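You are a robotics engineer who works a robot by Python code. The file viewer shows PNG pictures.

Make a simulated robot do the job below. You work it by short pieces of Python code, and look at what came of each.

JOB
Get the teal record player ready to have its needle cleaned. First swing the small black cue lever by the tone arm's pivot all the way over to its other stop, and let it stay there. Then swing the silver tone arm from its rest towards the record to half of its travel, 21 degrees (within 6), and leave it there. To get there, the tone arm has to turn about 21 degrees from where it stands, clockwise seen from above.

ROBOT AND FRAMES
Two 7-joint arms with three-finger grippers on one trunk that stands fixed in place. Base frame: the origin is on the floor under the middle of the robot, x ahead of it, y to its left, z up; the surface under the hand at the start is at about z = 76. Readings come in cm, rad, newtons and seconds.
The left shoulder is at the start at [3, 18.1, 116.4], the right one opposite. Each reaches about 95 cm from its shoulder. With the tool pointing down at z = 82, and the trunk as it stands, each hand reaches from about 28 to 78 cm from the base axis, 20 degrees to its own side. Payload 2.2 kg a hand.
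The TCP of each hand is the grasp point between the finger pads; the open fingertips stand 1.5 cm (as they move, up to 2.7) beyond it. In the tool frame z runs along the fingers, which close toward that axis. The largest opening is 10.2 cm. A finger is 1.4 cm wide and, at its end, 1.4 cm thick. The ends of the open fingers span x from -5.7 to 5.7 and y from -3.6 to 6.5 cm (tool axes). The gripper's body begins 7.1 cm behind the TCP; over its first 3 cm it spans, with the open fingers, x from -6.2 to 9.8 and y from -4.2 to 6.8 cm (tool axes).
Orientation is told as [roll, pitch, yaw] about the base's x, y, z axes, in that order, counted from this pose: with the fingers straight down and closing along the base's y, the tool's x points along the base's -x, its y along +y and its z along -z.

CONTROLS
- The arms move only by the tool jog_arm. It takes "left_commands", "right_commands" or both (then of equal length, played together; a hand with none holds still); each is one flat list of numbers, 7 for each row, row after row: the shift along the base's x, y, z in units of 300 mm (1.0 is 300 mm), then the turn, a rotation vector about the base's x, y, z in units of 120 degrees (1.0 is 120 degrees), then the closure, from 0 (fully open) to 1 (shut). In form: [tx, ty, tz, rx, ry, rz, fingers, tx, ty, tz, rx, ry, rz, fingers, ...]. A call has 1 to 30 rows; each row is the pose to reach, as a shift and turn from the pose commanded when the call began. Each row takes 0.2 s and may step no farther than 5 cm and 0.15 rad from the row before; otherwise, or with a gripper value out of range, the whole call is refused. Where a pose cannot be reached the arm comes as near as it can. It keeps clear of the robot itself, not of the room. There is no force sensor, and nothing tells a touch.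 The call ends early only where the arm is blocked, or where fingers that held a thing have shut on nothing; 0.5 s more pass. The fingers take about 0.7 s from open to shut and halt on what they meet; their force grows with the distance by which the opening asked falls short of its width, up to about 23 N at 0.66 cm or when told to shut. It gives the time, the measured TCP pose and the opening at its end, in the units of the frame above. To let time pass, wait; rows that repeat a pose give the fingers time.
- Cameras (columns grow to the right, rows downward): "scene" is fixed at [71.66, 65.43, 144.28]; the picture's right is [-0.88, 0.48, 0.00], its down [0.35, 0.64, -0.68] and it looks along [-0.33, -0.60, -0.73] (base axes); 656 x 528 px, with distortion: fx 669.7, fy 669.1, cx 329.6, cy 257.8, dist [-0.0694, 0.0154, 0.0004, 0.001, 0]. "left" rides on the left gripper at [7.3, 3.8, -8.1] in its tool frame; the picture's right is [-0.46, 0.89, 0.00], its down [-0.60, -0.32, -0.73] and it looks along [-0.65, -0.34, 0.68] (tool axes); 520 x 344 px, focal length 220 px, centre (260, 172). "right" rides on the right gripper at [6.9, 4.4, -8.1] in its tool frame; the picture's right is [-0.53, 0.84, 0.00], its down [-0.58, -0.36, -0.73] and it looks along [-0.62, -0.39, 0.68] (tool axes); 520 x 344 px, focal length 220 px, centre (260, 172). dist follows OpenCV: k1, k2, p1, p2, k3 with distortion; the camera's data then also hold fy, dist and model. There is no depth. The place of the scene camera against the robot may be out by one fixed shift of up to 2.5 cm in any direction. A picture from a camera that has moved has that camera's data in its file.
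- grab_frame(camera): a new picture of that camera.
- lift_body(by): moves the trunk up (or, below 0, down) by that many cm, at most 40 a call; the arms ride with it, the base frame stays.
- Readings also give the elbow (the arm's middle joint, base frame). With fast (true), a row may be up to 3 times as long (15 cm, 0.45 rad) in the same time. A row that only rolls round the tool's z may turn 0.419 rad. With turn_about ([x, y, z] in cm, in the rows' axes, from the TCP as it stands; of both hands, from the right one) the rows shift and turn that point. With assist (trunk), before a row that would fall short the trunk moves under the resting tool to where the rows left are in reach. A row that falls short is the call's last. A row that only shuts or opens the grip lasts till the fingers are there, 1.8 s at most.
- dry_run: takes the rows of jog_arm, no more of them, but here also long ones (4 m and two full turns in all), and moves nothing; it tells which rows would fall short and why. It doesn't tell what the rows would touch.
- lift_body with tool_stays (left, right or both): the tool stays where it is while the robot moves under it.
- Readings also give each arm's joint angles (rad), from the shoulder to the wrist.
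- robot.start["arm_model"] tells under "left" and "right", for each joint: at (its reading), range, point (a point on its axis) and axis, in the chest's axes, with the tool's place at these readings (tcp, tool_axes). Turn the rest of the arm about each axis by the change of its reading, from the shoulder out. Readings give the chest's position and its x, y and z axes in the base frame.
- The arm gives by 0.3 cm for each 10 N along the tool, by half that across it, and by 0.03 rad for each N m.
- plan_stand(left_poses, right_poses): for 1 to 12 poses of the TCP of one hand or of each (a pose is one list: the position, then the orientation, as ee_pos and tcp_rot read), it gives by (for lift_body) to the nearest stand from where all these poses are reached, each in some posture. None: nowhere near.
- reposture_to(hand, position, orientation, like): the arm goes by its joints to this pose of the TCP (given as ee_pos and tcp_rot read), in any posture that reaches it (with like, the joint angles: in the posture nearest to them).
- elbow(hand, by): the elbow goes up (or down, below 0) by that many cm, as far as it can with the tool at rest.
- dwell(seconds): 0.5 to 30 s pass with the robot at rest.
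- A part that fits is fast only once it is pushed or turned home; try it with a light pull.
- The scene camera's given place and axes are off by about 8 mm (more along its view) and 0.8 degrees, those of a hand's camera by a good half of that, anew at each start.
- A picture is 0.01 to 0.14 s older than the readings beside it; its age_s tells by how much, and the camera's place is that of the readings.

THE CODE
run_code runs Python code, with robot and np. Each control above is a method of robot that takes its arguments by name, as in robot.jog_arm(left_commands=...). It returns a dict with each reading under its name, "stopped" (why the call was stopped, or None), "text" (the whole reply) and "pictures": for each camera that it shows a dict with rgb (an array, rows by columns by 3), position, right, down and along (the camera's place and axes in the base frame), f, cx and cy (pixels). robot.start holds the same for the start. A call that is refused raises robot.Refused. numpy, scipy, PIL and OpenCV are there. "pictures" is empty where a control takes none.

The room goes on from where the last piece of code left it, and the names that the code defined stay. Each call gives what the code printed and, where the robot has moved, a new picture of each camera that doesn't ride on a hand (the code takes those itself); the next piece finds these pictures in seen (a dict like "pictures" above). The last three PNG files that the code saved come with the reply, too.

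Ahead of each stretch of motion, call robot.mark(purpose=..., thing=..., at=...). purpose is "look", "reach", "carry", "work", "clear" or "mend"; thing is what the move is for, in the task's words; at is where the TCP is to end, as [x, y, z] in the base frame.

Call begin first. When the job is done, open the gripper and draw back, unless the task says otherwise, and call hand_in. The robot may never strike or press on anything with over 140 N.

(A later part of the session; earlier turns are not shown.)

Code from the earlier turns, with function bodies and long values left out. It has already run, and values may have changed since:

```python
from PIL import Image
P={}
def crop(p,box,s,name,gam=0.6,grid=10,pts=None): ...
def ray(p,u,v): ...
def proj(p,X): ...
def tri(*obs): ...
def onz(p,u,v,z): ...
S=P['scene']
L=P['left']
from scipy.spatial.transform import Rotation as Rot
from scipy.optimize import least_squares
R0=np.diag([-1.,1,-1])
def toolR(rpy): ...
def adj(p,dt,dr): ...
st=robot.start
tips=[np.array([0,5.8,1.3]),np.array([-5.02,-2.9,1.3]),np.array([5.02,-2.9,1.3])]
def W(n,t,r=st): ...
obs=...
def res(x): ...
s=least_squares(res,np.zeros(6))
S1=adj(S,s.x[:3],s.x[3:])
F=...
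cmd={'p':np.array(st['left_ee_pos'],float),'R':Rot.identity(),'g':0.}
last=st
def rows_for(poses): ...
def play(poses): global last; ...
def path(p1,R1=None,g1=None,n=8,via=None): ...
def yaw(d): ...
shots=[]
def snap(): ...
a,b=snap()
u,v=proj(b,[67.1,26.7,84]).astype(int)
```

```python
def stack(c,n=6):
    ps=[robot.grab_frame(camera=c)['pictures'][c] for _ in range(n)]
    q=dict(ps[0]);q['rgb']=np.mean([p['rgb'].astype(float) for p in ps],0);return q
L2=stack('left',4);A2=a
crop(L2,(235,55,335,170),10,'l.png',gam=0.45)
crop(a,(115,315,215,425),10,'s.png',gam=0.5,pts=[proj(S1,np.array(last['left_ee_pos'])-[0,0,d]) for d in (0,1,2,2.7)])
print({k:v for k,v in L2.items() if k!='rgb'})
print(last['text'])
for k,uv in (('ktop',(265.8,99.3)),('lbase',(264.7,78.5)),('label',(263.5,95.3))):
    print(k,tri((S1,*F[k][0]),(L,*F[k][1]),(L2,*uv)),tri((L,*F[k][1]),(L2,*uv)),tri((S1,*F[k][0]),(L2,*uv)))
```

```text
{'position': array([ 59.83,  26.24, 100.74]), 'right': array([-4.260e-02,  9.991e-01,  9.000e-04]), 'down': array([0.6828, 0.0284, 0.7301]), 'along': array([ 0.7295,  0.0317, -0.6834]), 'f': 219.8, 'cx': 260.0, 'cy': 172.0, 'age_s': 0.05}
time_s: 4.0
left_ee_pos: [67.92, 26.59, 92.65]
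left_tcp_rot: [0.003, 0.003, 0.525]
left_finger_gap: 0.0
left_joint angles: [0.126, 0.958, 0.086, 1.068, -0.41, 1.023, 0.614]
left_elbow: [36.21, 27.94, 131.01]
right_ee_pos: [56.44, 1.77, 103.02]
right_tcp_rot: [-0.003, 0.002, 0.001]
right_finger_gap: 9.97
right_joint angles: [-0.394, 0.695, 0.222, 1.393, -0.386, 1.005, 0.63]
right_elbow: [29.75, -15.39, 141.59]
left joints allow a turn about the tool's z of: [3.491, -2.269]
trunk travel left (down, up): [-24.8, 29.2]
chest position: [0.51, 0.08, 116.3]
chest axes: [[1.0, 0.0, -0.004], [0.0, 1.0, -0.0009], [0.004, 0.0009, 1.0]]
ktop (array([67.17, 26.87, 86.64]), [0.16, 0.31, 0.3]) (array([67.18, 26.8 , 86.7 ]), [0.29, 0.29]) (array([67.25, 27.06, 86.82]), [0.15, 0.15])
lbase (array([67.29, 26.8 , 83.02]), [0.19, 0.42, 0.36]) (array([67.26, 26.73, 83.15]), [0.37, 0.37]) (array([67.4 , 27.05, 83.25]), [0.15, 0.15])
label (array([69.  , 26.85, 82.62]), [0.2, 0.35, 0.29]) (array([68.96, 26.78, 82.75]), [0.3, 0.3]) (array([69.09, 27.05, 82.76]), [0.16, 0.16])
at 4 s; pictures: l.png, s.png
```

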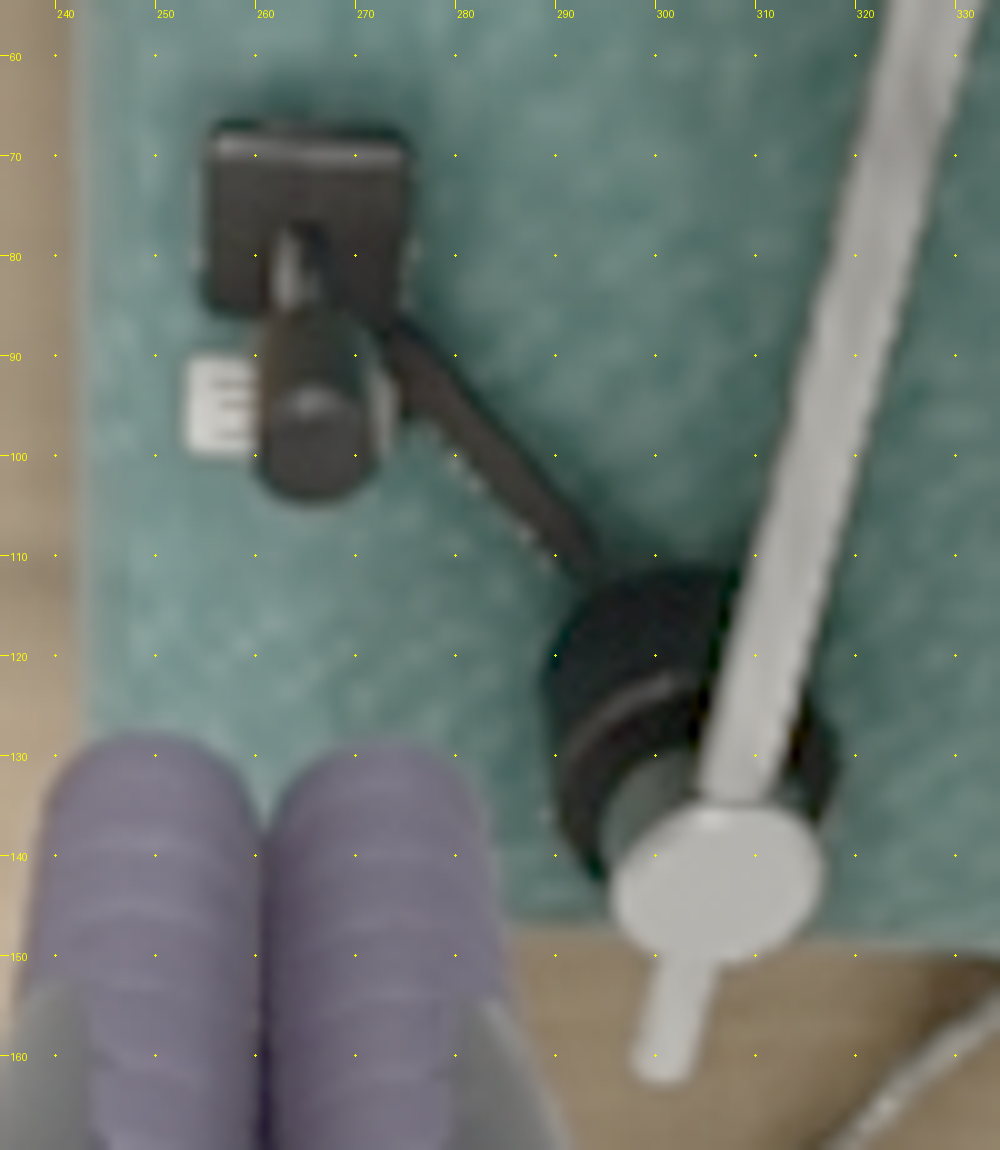

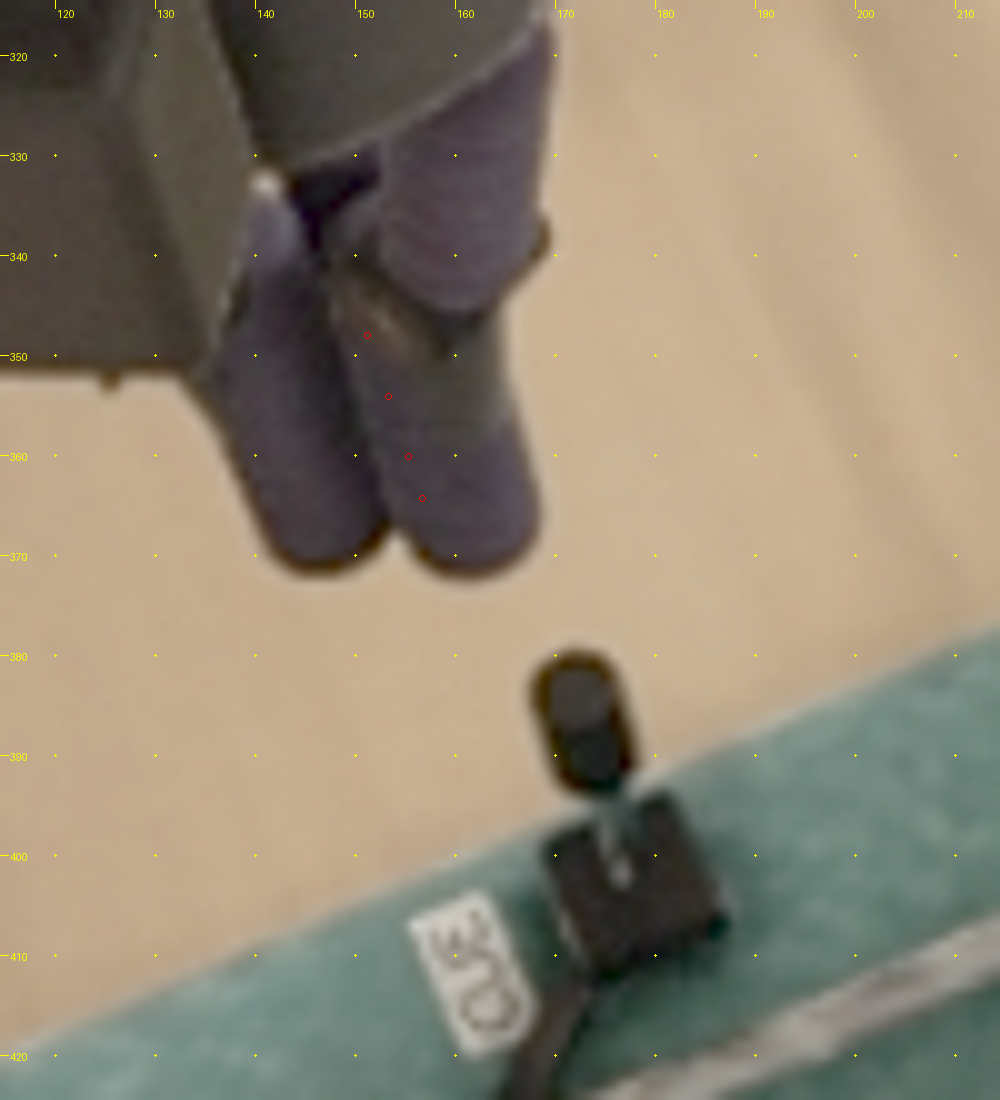

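```python
def adjc(p,x):
    B=np.array([p['right'],p['down'],p['along']]).T
    return adj(p,B@x[:3],B@x[3:])
r2=last
dirs=[np.array([0,1,0.]),np.array([-.866,-.5,0]),np.array([.866,-.5,0])]
feat={k:[('S',S,a_),('L',L,b_)] for k,(a_,b_) in F.items()}
feat['ktop'].append(('L',L2,(265.9,99.2)));feat['lbase'].append(('L',L2,(264.6,78.5)));feat['label'].append(('L',L2,(263.7,95.3)))
feat['pivot']=[('S',S,(144,438.9)),('L',L2,(306.1,142.7))]
feat['tail']=[('S',S,(119.6,451.6)),('L',L2,(300.6,160.8))]
feat['labc']=[('S',S,(162.8,403.3)),('L',L2,(253,90))]
feat['labd']=[('S',S,(155,406.5)),('L',L2,(253,100))]
names=list(feat)
X0=np.array([tri(*[((S1 if t=='S' else p),*uv) for t,p,uv in feat[k]])[0] for k in names])
def cam(t,p,x): return adj(p,x[:3],x[3:6]) if t=='S' else adjc(p,x[6:12])
def res(x):
    o=[x[:3]/1.3,x[3:6]/0.01,x[6:9]/0.3,x[9:12]/0.006,[(x[12]-2.4)/.2,(x[13]-1.2)/.2]]
    q=cam('S',S,x)
    for X,uv in obs: o.append((proj(q,X+[0,0,1.3-x[13]])-uv)/1.2)
    ct=[W('left',d*.81+[0,0,x[12]],r2) for d in dirs]
    o.append((proj(q,ct[0])-(161.9,366))/.8);o.append((proj(q,ct[1])-(147,365.8))/.8)
    h=cam('L',L2,x)
    o.append((proj(h,ct[0])-(272.3,138))/1);o.append((proj(h,ct[2])-(249.3,137))/1)
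    for i,k in enumerate(names):
        for t,p,uv in feat[k]: o.append((proj(cam(t,p,x),x[14+3*i:17+3*i])-uv)/.7)
    return np.concatenate(o)
sol=least_squares(res,np.concatenate([s.x,np.zeros(6),[2.4,1.2],X0.ravel()]));cal=sol.x
print(cal[:14].round(3));print(sol.fun.round(1))
G={k:cal[14+3*i:17+3*i] for i,k in enumerate(names)}
for k in G: print(k,G[k].round(2))
SC=cam('S',S,cal);H=lambda p:cam('L',p,cal)
zt=G['label'][2]
print('edge',onz(SC,110,423,zt),onz(SC,290,342.5,zt),onz(H(L2),242,30,zt),onz(H(L2),242.5,120,zt))
print('block',[onz(H(L2),u,v,G['lbase'][2]) for u,v in((255,69),(275.5,70),(254.5,86),(274,86.5))])
d=G['ptop']-G['pivot'];print(np.hypot(*d[:2]),np.degrees(np.arctan2(d[1],d[0])))
```

```text
[-8.540e-01  5.930e-01 -5.170e-01  6.000e-03  0.000e+00 -3.000e-03
 -1.260e-01 -3.160e-01 -4.400e-01 -1.000e-03  9.000e-03 -8.000e-03
  2.336e+00  1.281e+00]
[-0.7  0.5 -0.4  0.6  0.  -0.3 -0.4 -1.1 -1.5 -0.2  1.5 -1.3 -0.3  0.4
 -0.5 -0.6 -0.1  0.3 -0.1  0.3  0.1  0.  -0.3 -0.1  0.3  0.1  0.8 -0.
 -0.   0.1 -0.4  0.1 -0.  -0.   0.  -0.   0.1  0.3 -0.4  0.3  0.1  0.2
 -0.3  0.2  0.1  0.3 -0.4  0.3  0.  -0.   0.2  0.1 -0.1 -0.1 -0.  -0.2
  0.2 -0.2  0.2 -0.1  1.1  0.3 -0.3 -0.2  0.1 -0.1  0.5 -0.1 -0.2  0.
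 -0.3 -0.1  0.2 -0.3 -0.3 -0.2  0.3 -0.3  0.   0.  -0.   0.  -0.3 -0.1
  0.2 -0.2]
dial [54.65 29.38 82.18]
red [55.04 30.12 84.39]
ptop [59.57 30.92 87.6 ]
pbase [59.6  30.88 85.4 ]
ktop [67.08 26.95 86.49]
kbot [67.08 26.93 85.14]
lbase [67.21 26.91 82.89]
label [68.92 26.96 82.45]
pivot [71.56 30.91 85.55]
tail [74.05 30.93 85.29]
labc [68.52 26.   82.37]
labd [69.38 26.04 82.5 ]
edge [74.11 25.68 82.45] [53.33 25.45 82.45] [63.98 25.07 82.45] [71.6  25.08 82.45]
block [array([66.5 , 26.11, 82.89]), array([66.49, 27.75, 82.89]), array([67.9 , 26.12, 82.89]), array([67.86, 27.77, 82.89])]
11.99552983729313 179.95189396822084
at 4 s; pictures: none, as the robot has not moved
```

```python
robot.mark(purpose='reach',thing='small black cue lever',at=[68.95,27.0,87.7])
play(path([68.95,27.0,87.7],n=6,via=[69.2,27.0,91]))
a,b=snap()
crop(b,(215,85,325,185),10,'l.png',gam=0.5,pts=[proj(H(b),G[k]) for k in('ktop','lbase','label','pivot')])
crop(a,(115,345,215,445),10,'s.png',gam=0.5,pts=[proj(SC,G[k]) for k in('ktop','lbase','label','pivot')]+[proj(SC,W('left',d*.81+[0,0,2.34],last)) for d in dirs])
```

```text
stopped None t 5.7 cmd [68.95 27.   87.7 ] at [68.81, 26.96, 87.86] [0.003, 0.004, 0.525] gap 0.0
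at 6 s; pictures: scene, l.png, s.png
```

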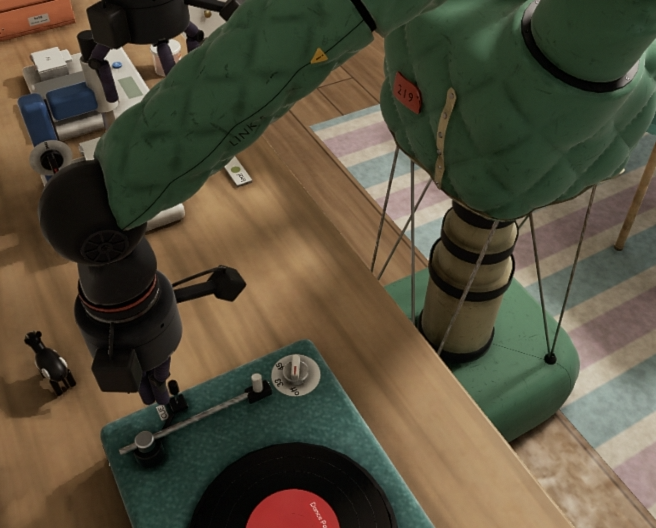

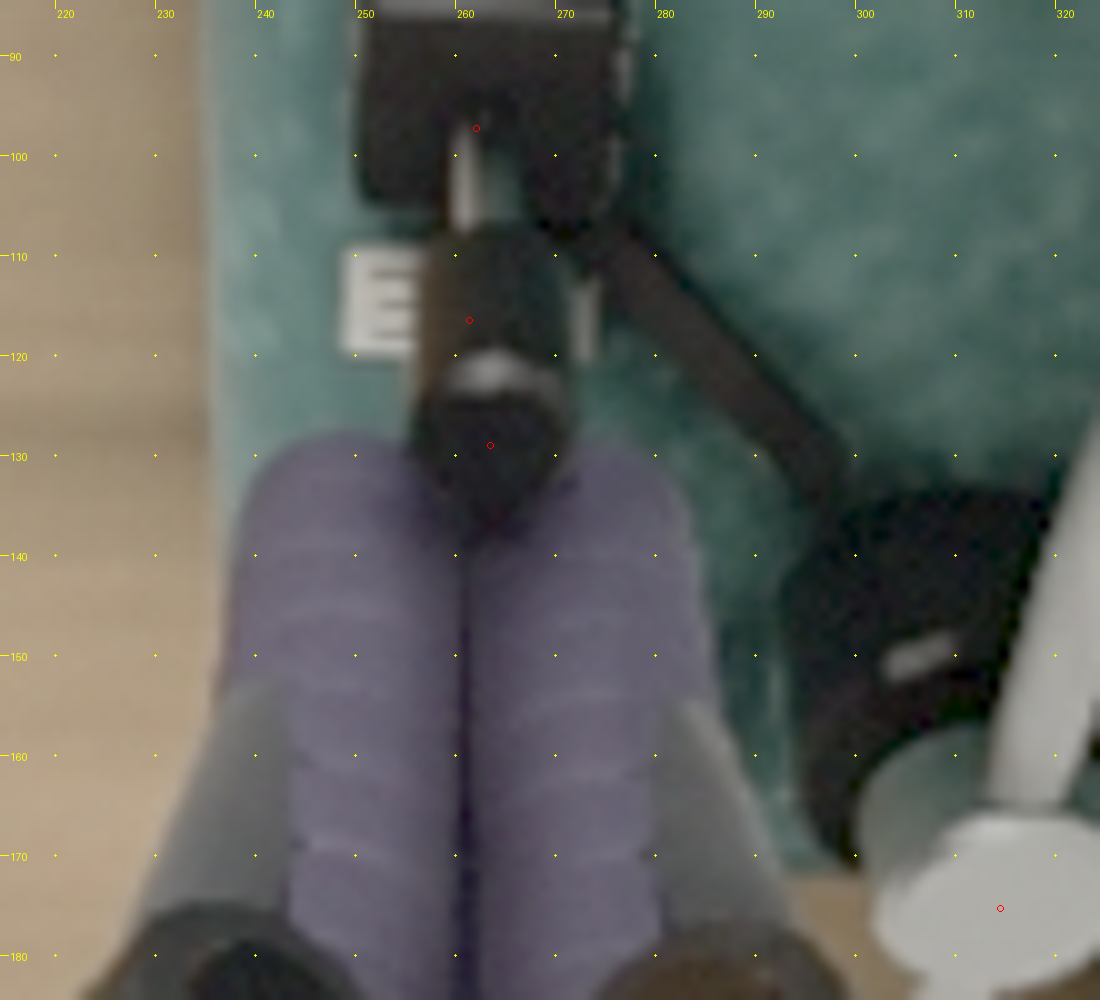

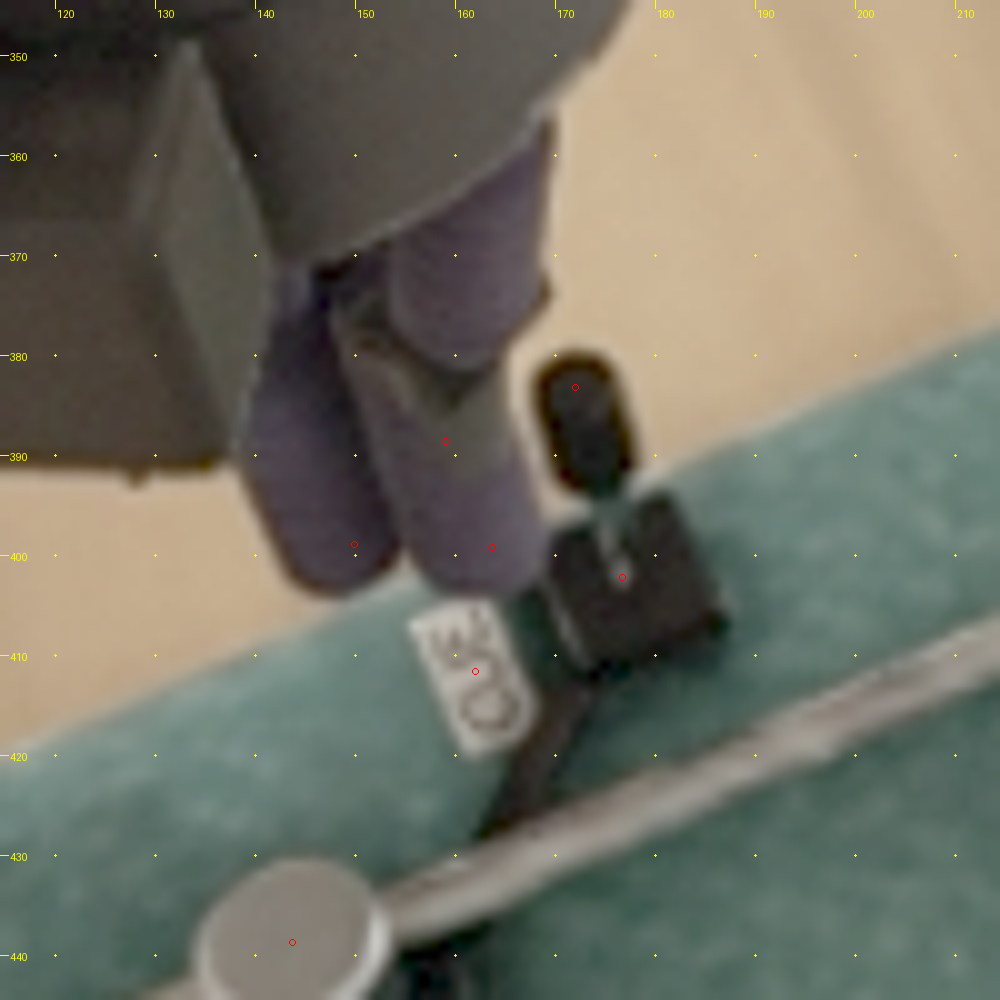

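```python
robot.mark(purpose='work',thing='small black cue lever',at=[68.05,27.1,87.6])
play(path([68.05,27.1,87.6],n=3))
def view():
    a,b=snap()
    crop(b,(210,70,330,190),8,'l.png',gam=0.5,pts=[proj(H(b),G[k]) for k in('ktop','lbase','label','pivot')])
    crop(a,(125,355,225,455),10,'s.png',gam=0.5,pts=[proj(SC,G[k]) for k in('ktop','lbase','label','pivot')])
    return a,b
a,b=view()
```

```text
stopped None t 6.8 cmd [68.05 27.1  87.6 ] at [67.83, 27.14, 87.79] [0.001, 0.003, 0.527] gap 0.0
at 7 s; pictures: scene, l.png, s.png
```

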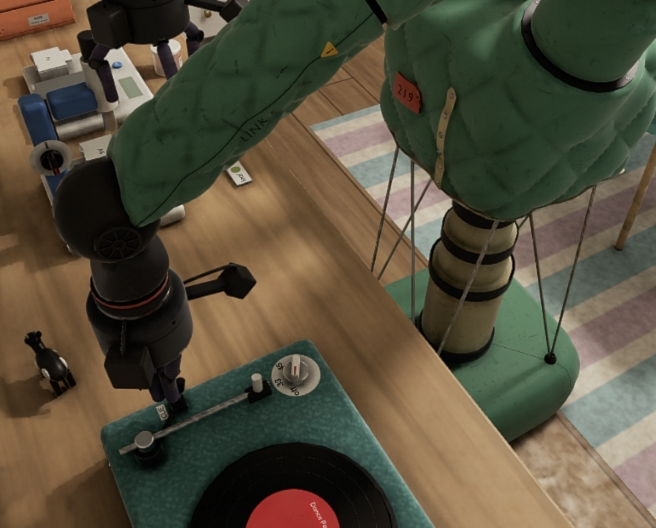

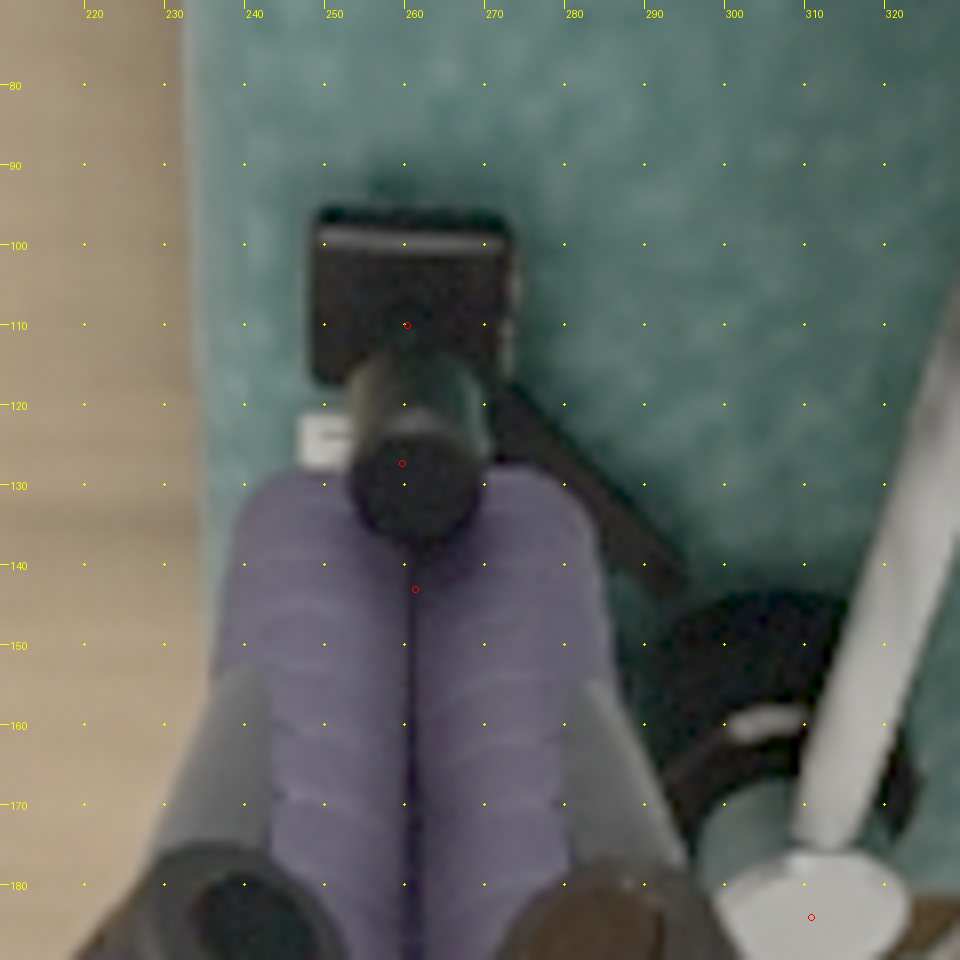

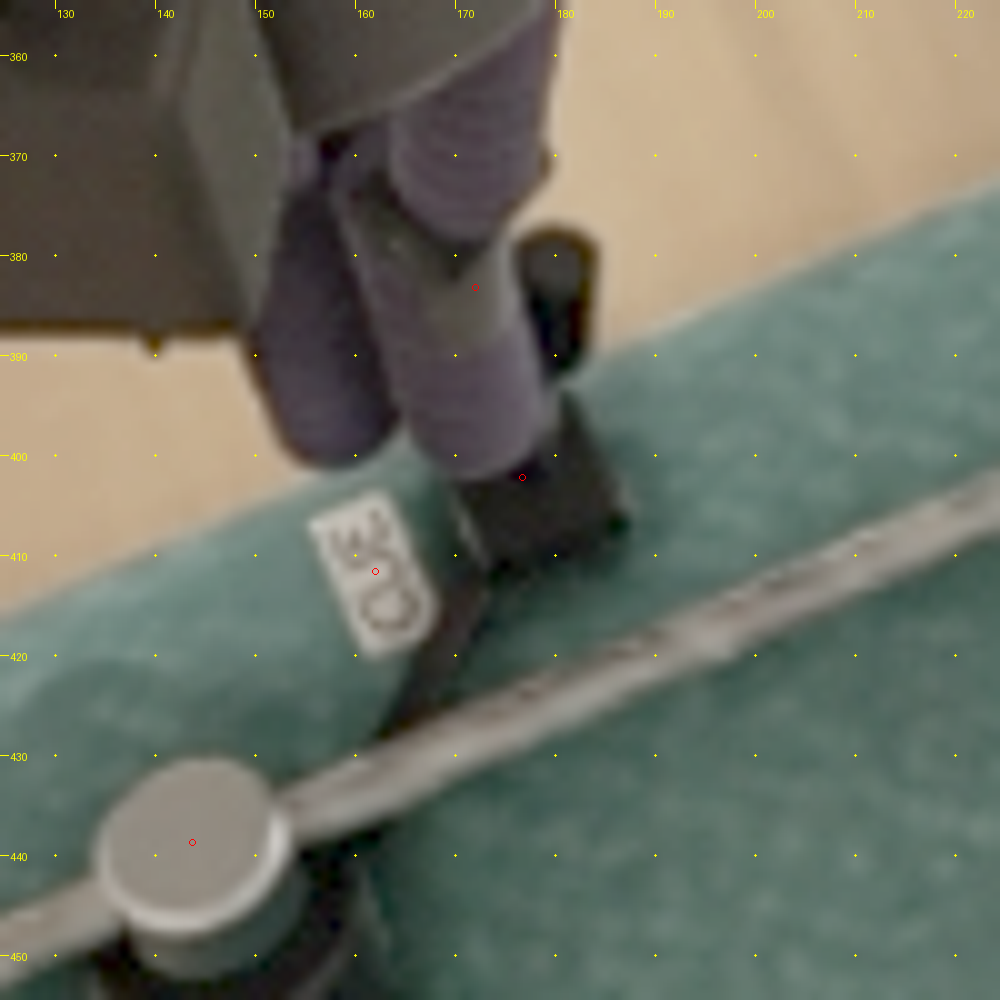

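```python
hg=np.array([67.15,82.7])
def arc(th,r=2.85,d=1.0):
    t=np.radians(th)
    return np.array([hg[0]-r*np.sin(t)+d*np.cos(t)+.405+.18,27.1,hg[1]+r*np.cos(t)+d*np.sin(t)+2.1-.18])
def ony(p,u,v,y):
    o,d=ray(p,u,v);return (o+d*(y-o[1])/d[1]).round(2)
def ang(X): return round(float(np.degrees(np.arctan2(hg[0]-X[0],X[2]-hg[1]))),1),round(float(np.hypot(hg[0]-X[0],X[2]-hg[1])),2)
X=tri((SC,180,381),(H(b),261.5,130.3));print(X,ang(X[0]))
robot.mark(purpose='work',thing='small black cue lever',at=list(arc(33)))
play([(arc(t),cmd['R'],1.) for t in (19,25,30,33)])
a,b=view()
```

```text
(array([66.29, 26.93, 86.34]), [0.04, 0.04]) (13.3, 3.74)
stopped None t 8.1 cmd [67.02 27.1  87.55] at [66.9, 27.0, 87.77] [0.001, 0.003, 0.525] gap 0.0
at 8 s; pictures: scene, l.png, s.png
```

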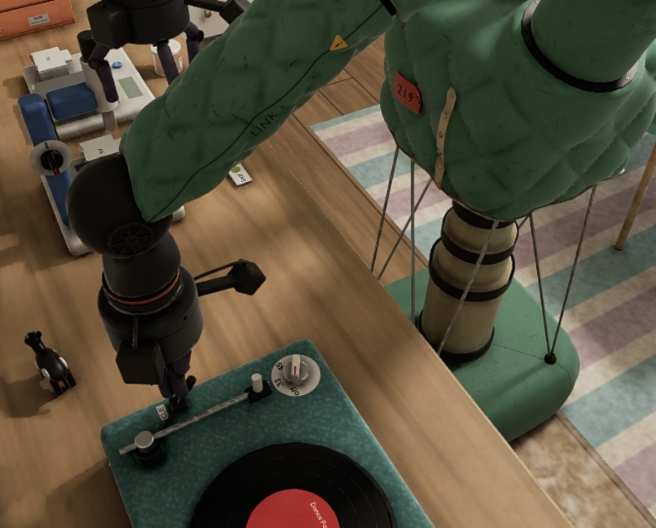

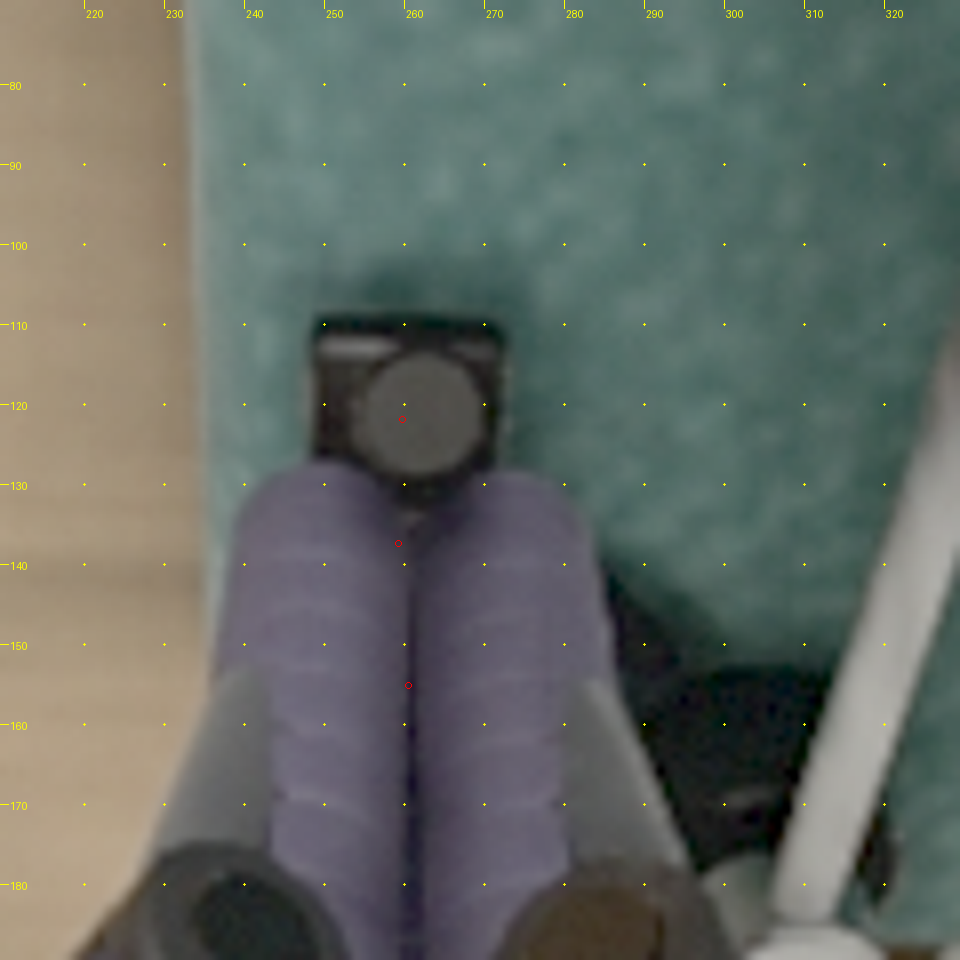

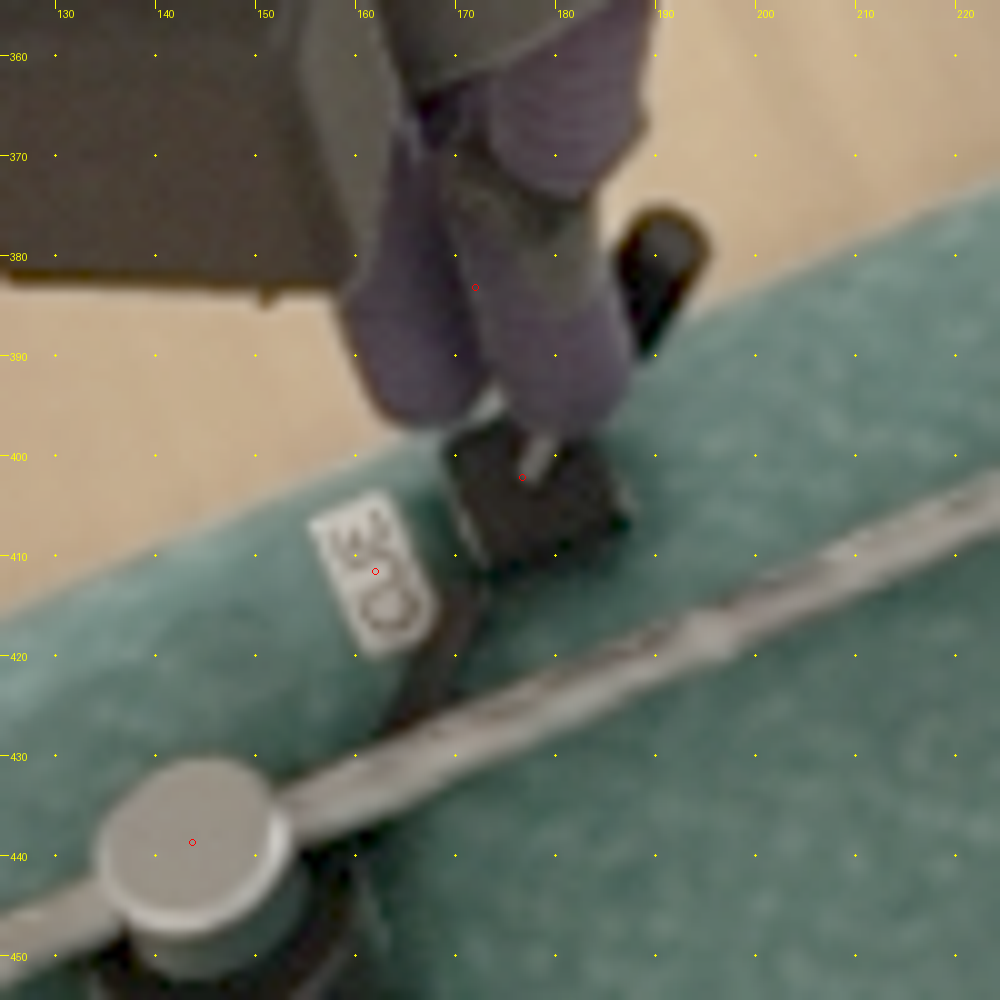

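```python
X=tri((SC,191.2,378.8),(H(b),262,121.2));print(X,ang(X[0]))
robot.mark(purpose='work',thing='small black cue lever',at=list(arc(45)))
play([(arc(t),cmd['R'],1.) for t in (38,43,45)])
a,b=view()
```

```text
(array([65.14, 26.92, 85.85]), [0.01, 0.01]) (32.5, 3.74)
stopped None t 9.1 cmd [66.43 27.1  87.34] at [66.26, 27.08, 87.58] [0.001, 0.003, 0.527] gap 0.0
at 9 s; pictures: scene, l.png, s.png
```

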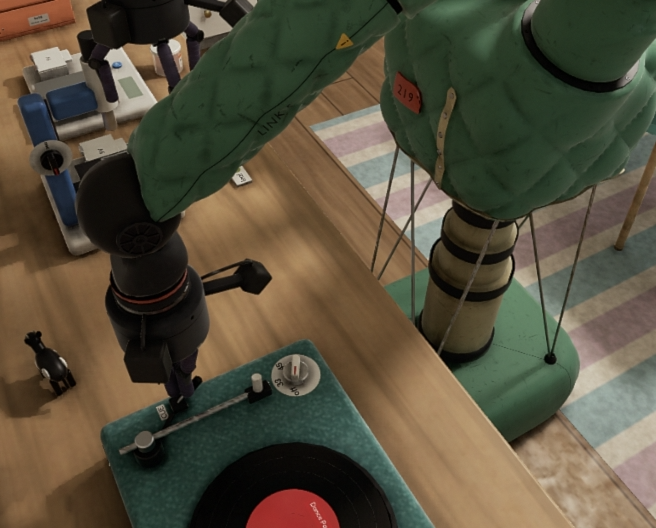

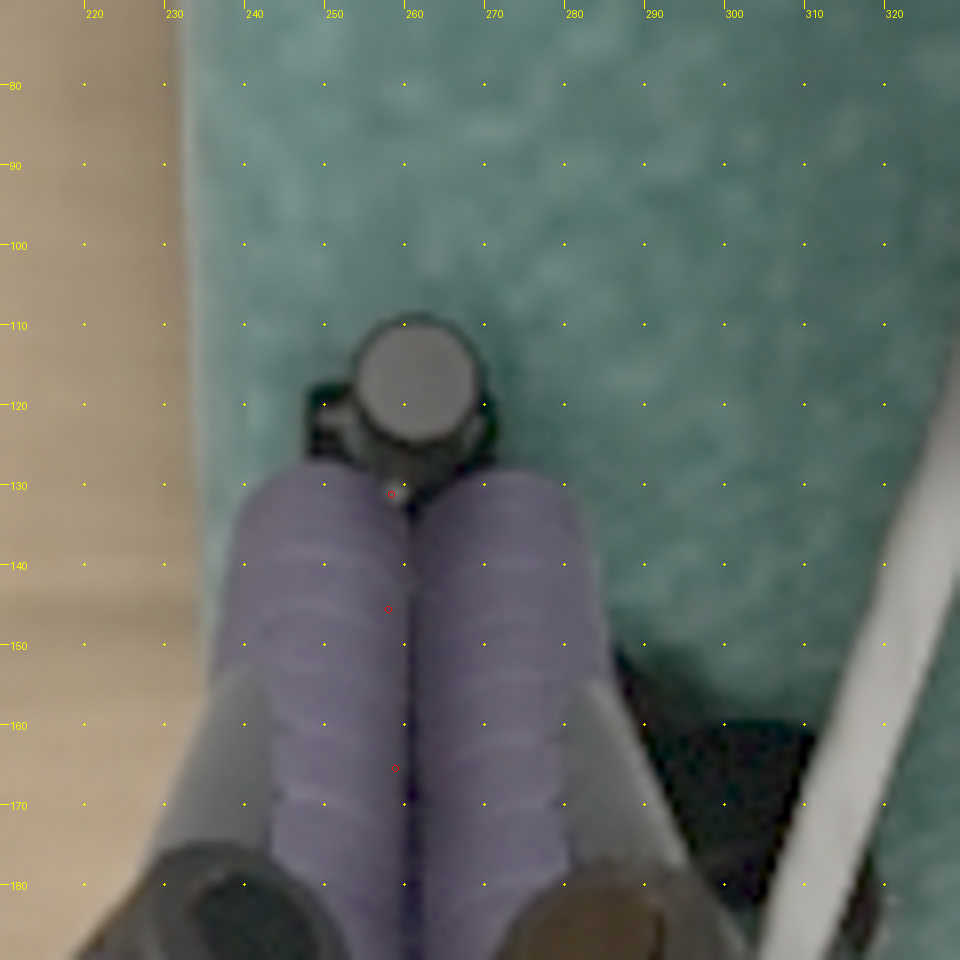

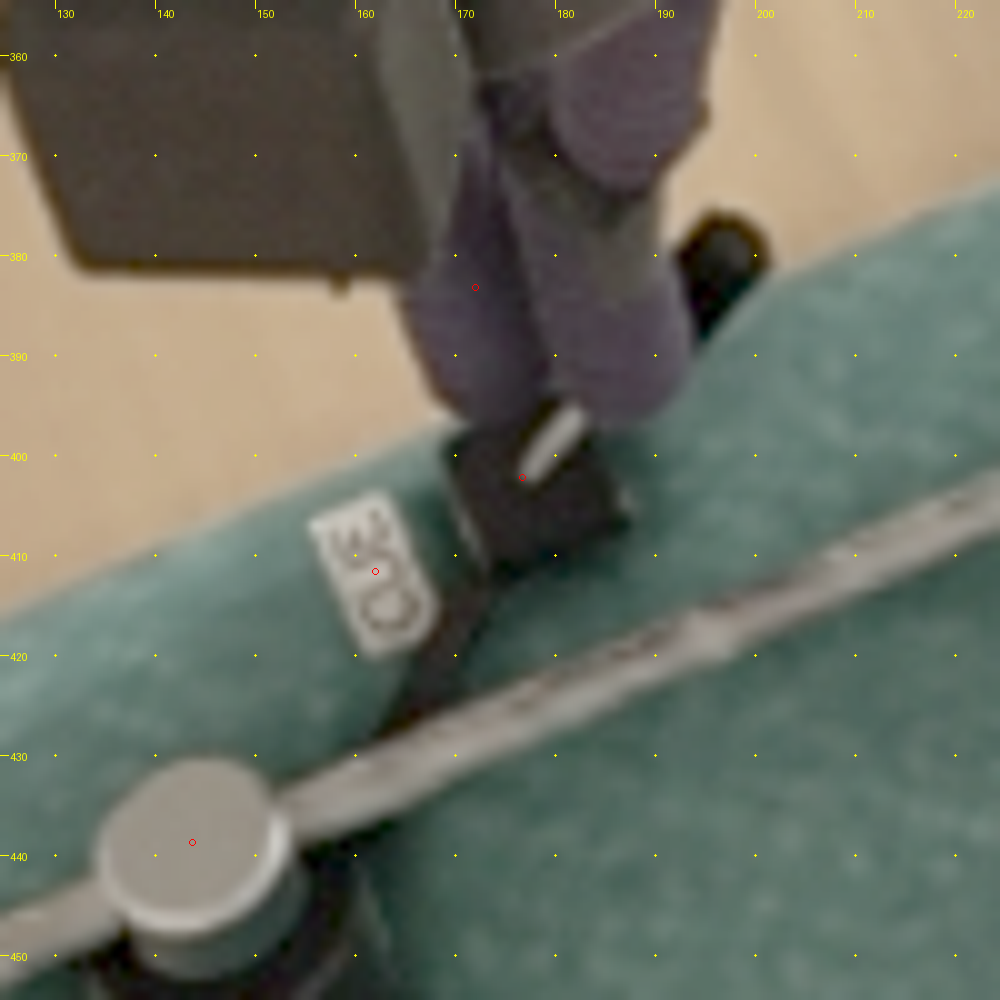

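```python
X=tri((SC,197.8,379),(H(b),261.6,116.8));print(X,ang(X[0]))
if ang(X[0])[0]>42:
    robot.mark(purpose='work',thing='small black cue lever',at=list(arc(55)))
    play([(arc(t),cmd['R'],1.) for t in (49,53,55)])
    a,b=view()
```

```text
(array([64.47, 26.93, 85.29]), [0.04, 0.04]) (46.0, 3.73)
stopped None t 10.0 cmd [65.97 27.1  87.07] at [66.04, 26.99, 87.54] [-0.003, -0.003, 0.528] gap 0.0
at 10 s; pictures: scene, l.png, s.png
```

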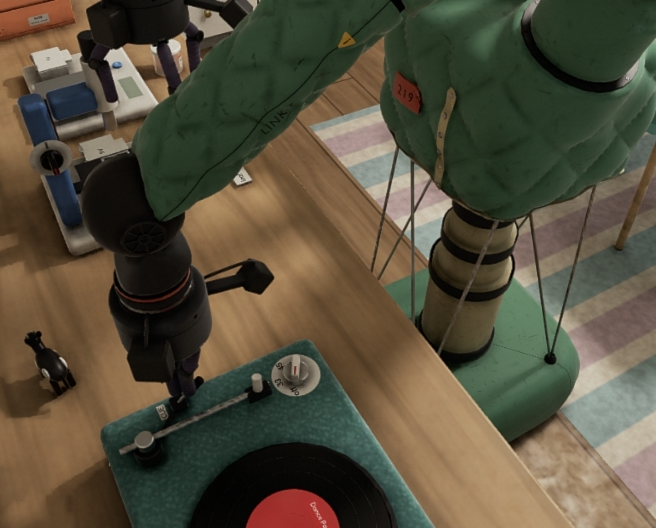

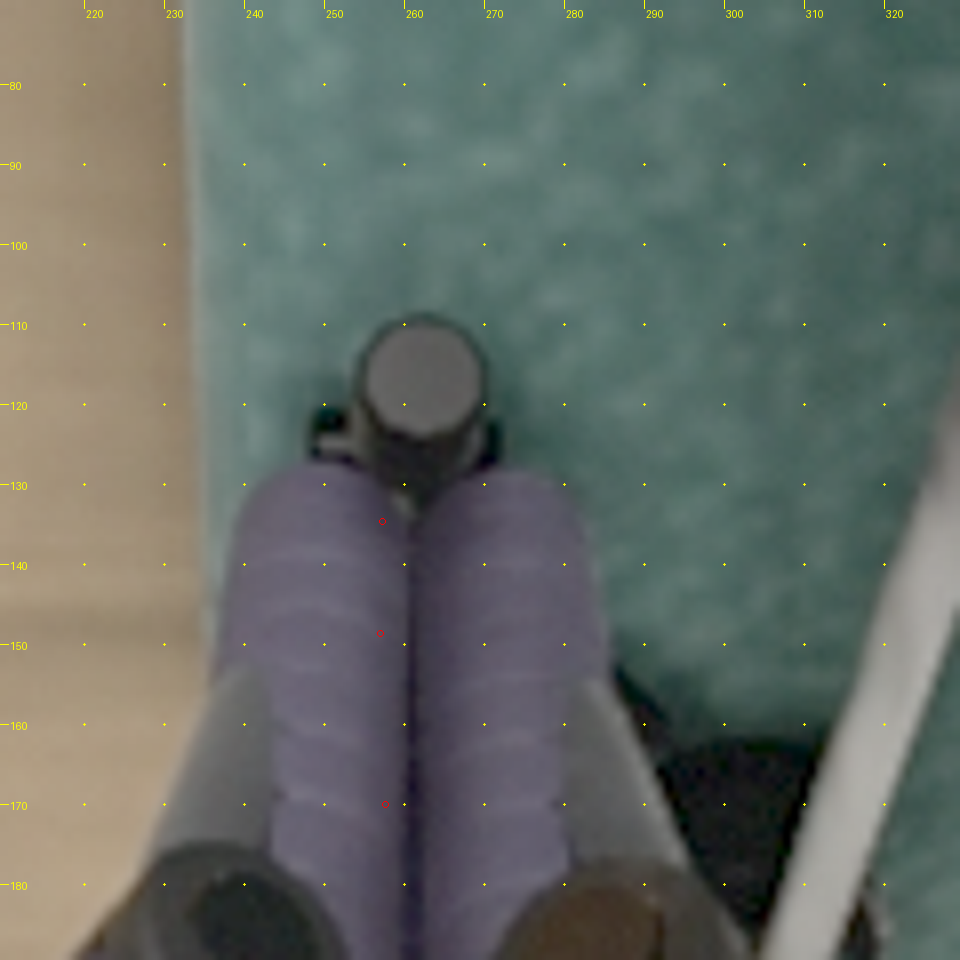

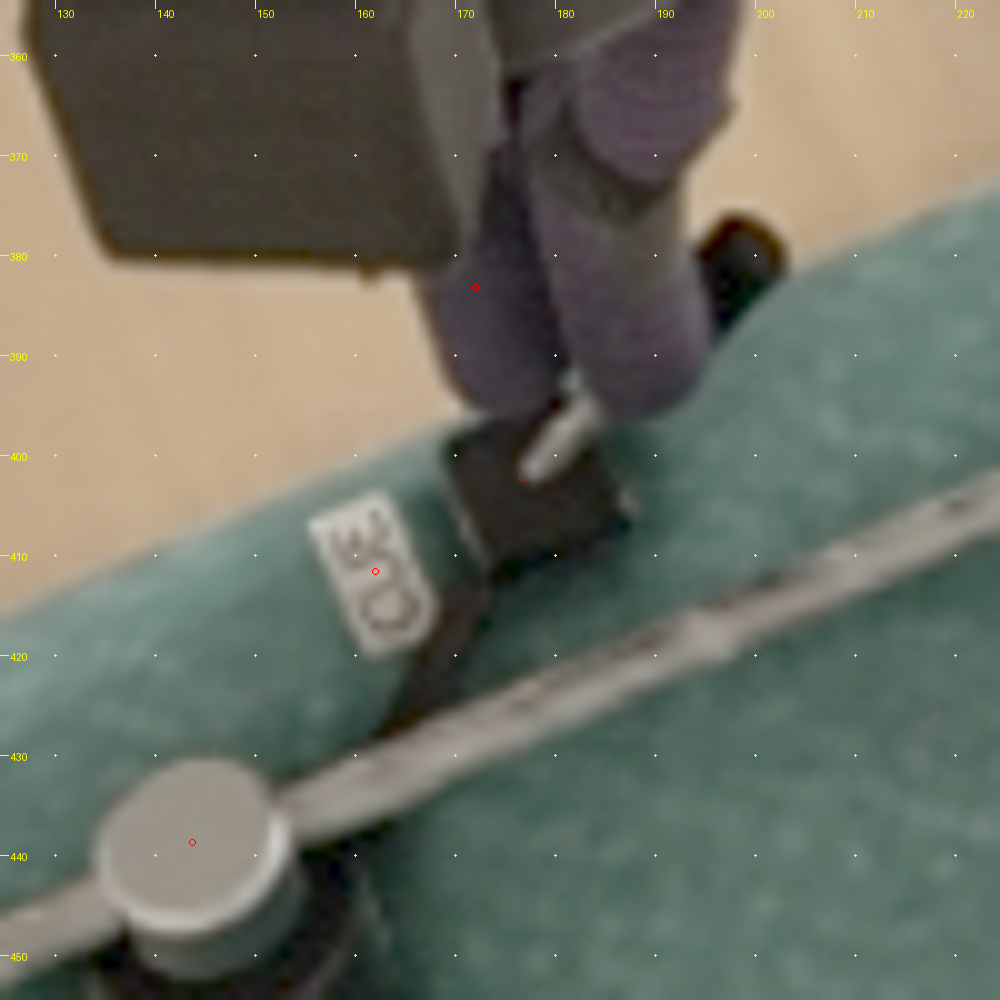

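```python
X=tri((SC,199.7,379.2),(H(b),262.3,116.6));print(X,ang(X[0]))
robot.mark(purpose='clear',thing='small black cue lever',at=[66.2,27.2,90.2])
play(path([66.2,27.2,90.2],n=3,via=[66.7,27.1,88.3]))
robot.mark(purpose='reach',thing='silver tone arm',at=[59.75,30.95,91.2])
play(path([59.75,30.95,91.2],g1=0.6,n=7,via=[63.5,28.8,93.8]))
a,b=snap()
kn=np.array([hg[0]-3.74*np.sin(np.radians(49.5)),26.93,hg[1]+3.74*np.cos(np.radians(49.5))])
crop(b,(150,40,370,220),6,'l.png',gam=0.6,grid=20,pts=[proj(H(b),G[k]) for k in('ptop','pbase','lbase','pivot')]+[proj(H(b),kn)])
crop(a,(150,335,300,435),9,'s.png',gam=0.5,pts=[proj(SC,G[k]) for k in('ptop','pbase','lbase','pivot')]+[proj(SC,kn)])
```

```text
(array([64.26, 27.01, 85.16]), [0.08, 0.08]) (49.6, 3.8)
stopped None t 11.1 cmd [66.2 27.2 90.2] at [66.07, 27.18, 90.33] [-0.001, 0.002, 0.525] gap 0.0
stopped None t 12.9 cmd [59.75 30.95 91.2 ] at [59.63, 30.99, 91.23] [-0.002, 0.003, 0.526] gap 3.84
at 13 s; pictures: scene, l.png, s.png
```

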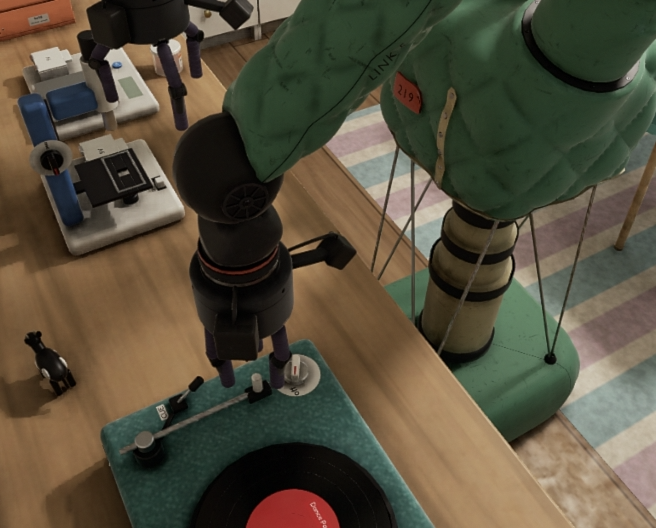

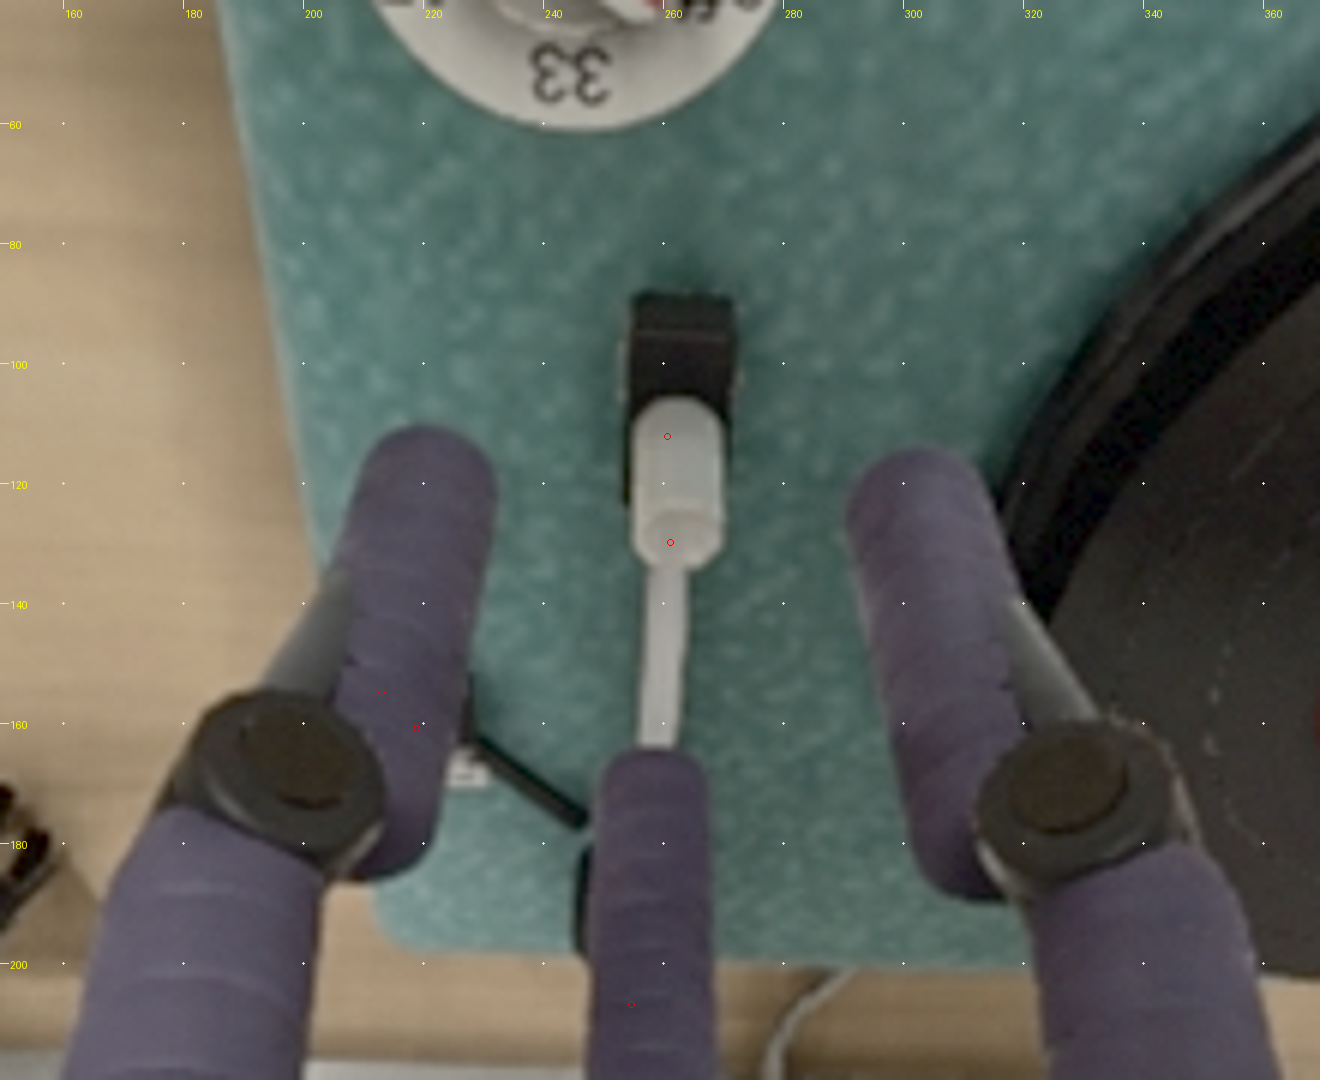

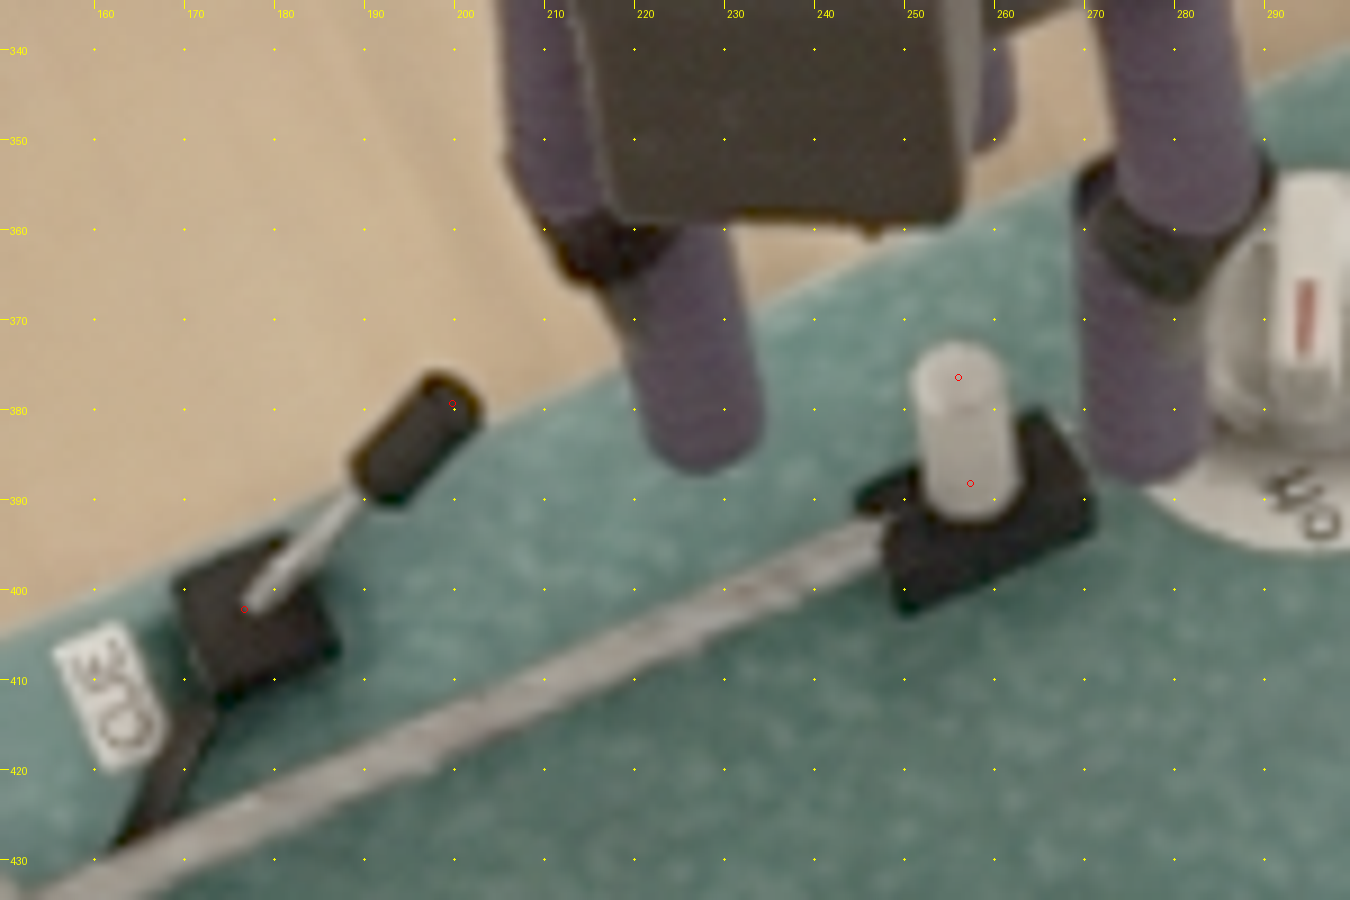

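```python
print(tri((SC,256,376.3),(H(b),262.5,128.3)))
gp=np.array([59.68,31.0,88.6])
robot.mark(purpose='reach',thing='silver tone arm',at=list(gp))
play(path(gp,g1=0.72,n=4)+[(gp,cmd['R'],0.93)])
a,b=snap()
crop(b,(170,70,350,220),6,'l.png',gam=0.6,grid=20,pts=[proj(H(b),G[k]) for k in('ptop','pbase','lbase','pivot')]+[proj(H(b),kn)])
crop(a,(150,335,300,435),9,'s.png',gam=0.5,pts=[proj(SC,G[k]) for k in('ptop','pbase','lbase','pivot')]+[proj(SC,kn)])
```

```text
(array([59.52, 30.94, 87.56]), [0.07, 0.07])
stopped None t 15.0 cmd [59.68 31.   88.6 ] at [59.57, 31.04, 88.76] [0.0, 0.002, 0.525] gap 0.82
at 15 s; pictures: scene, l.png, s.png
```

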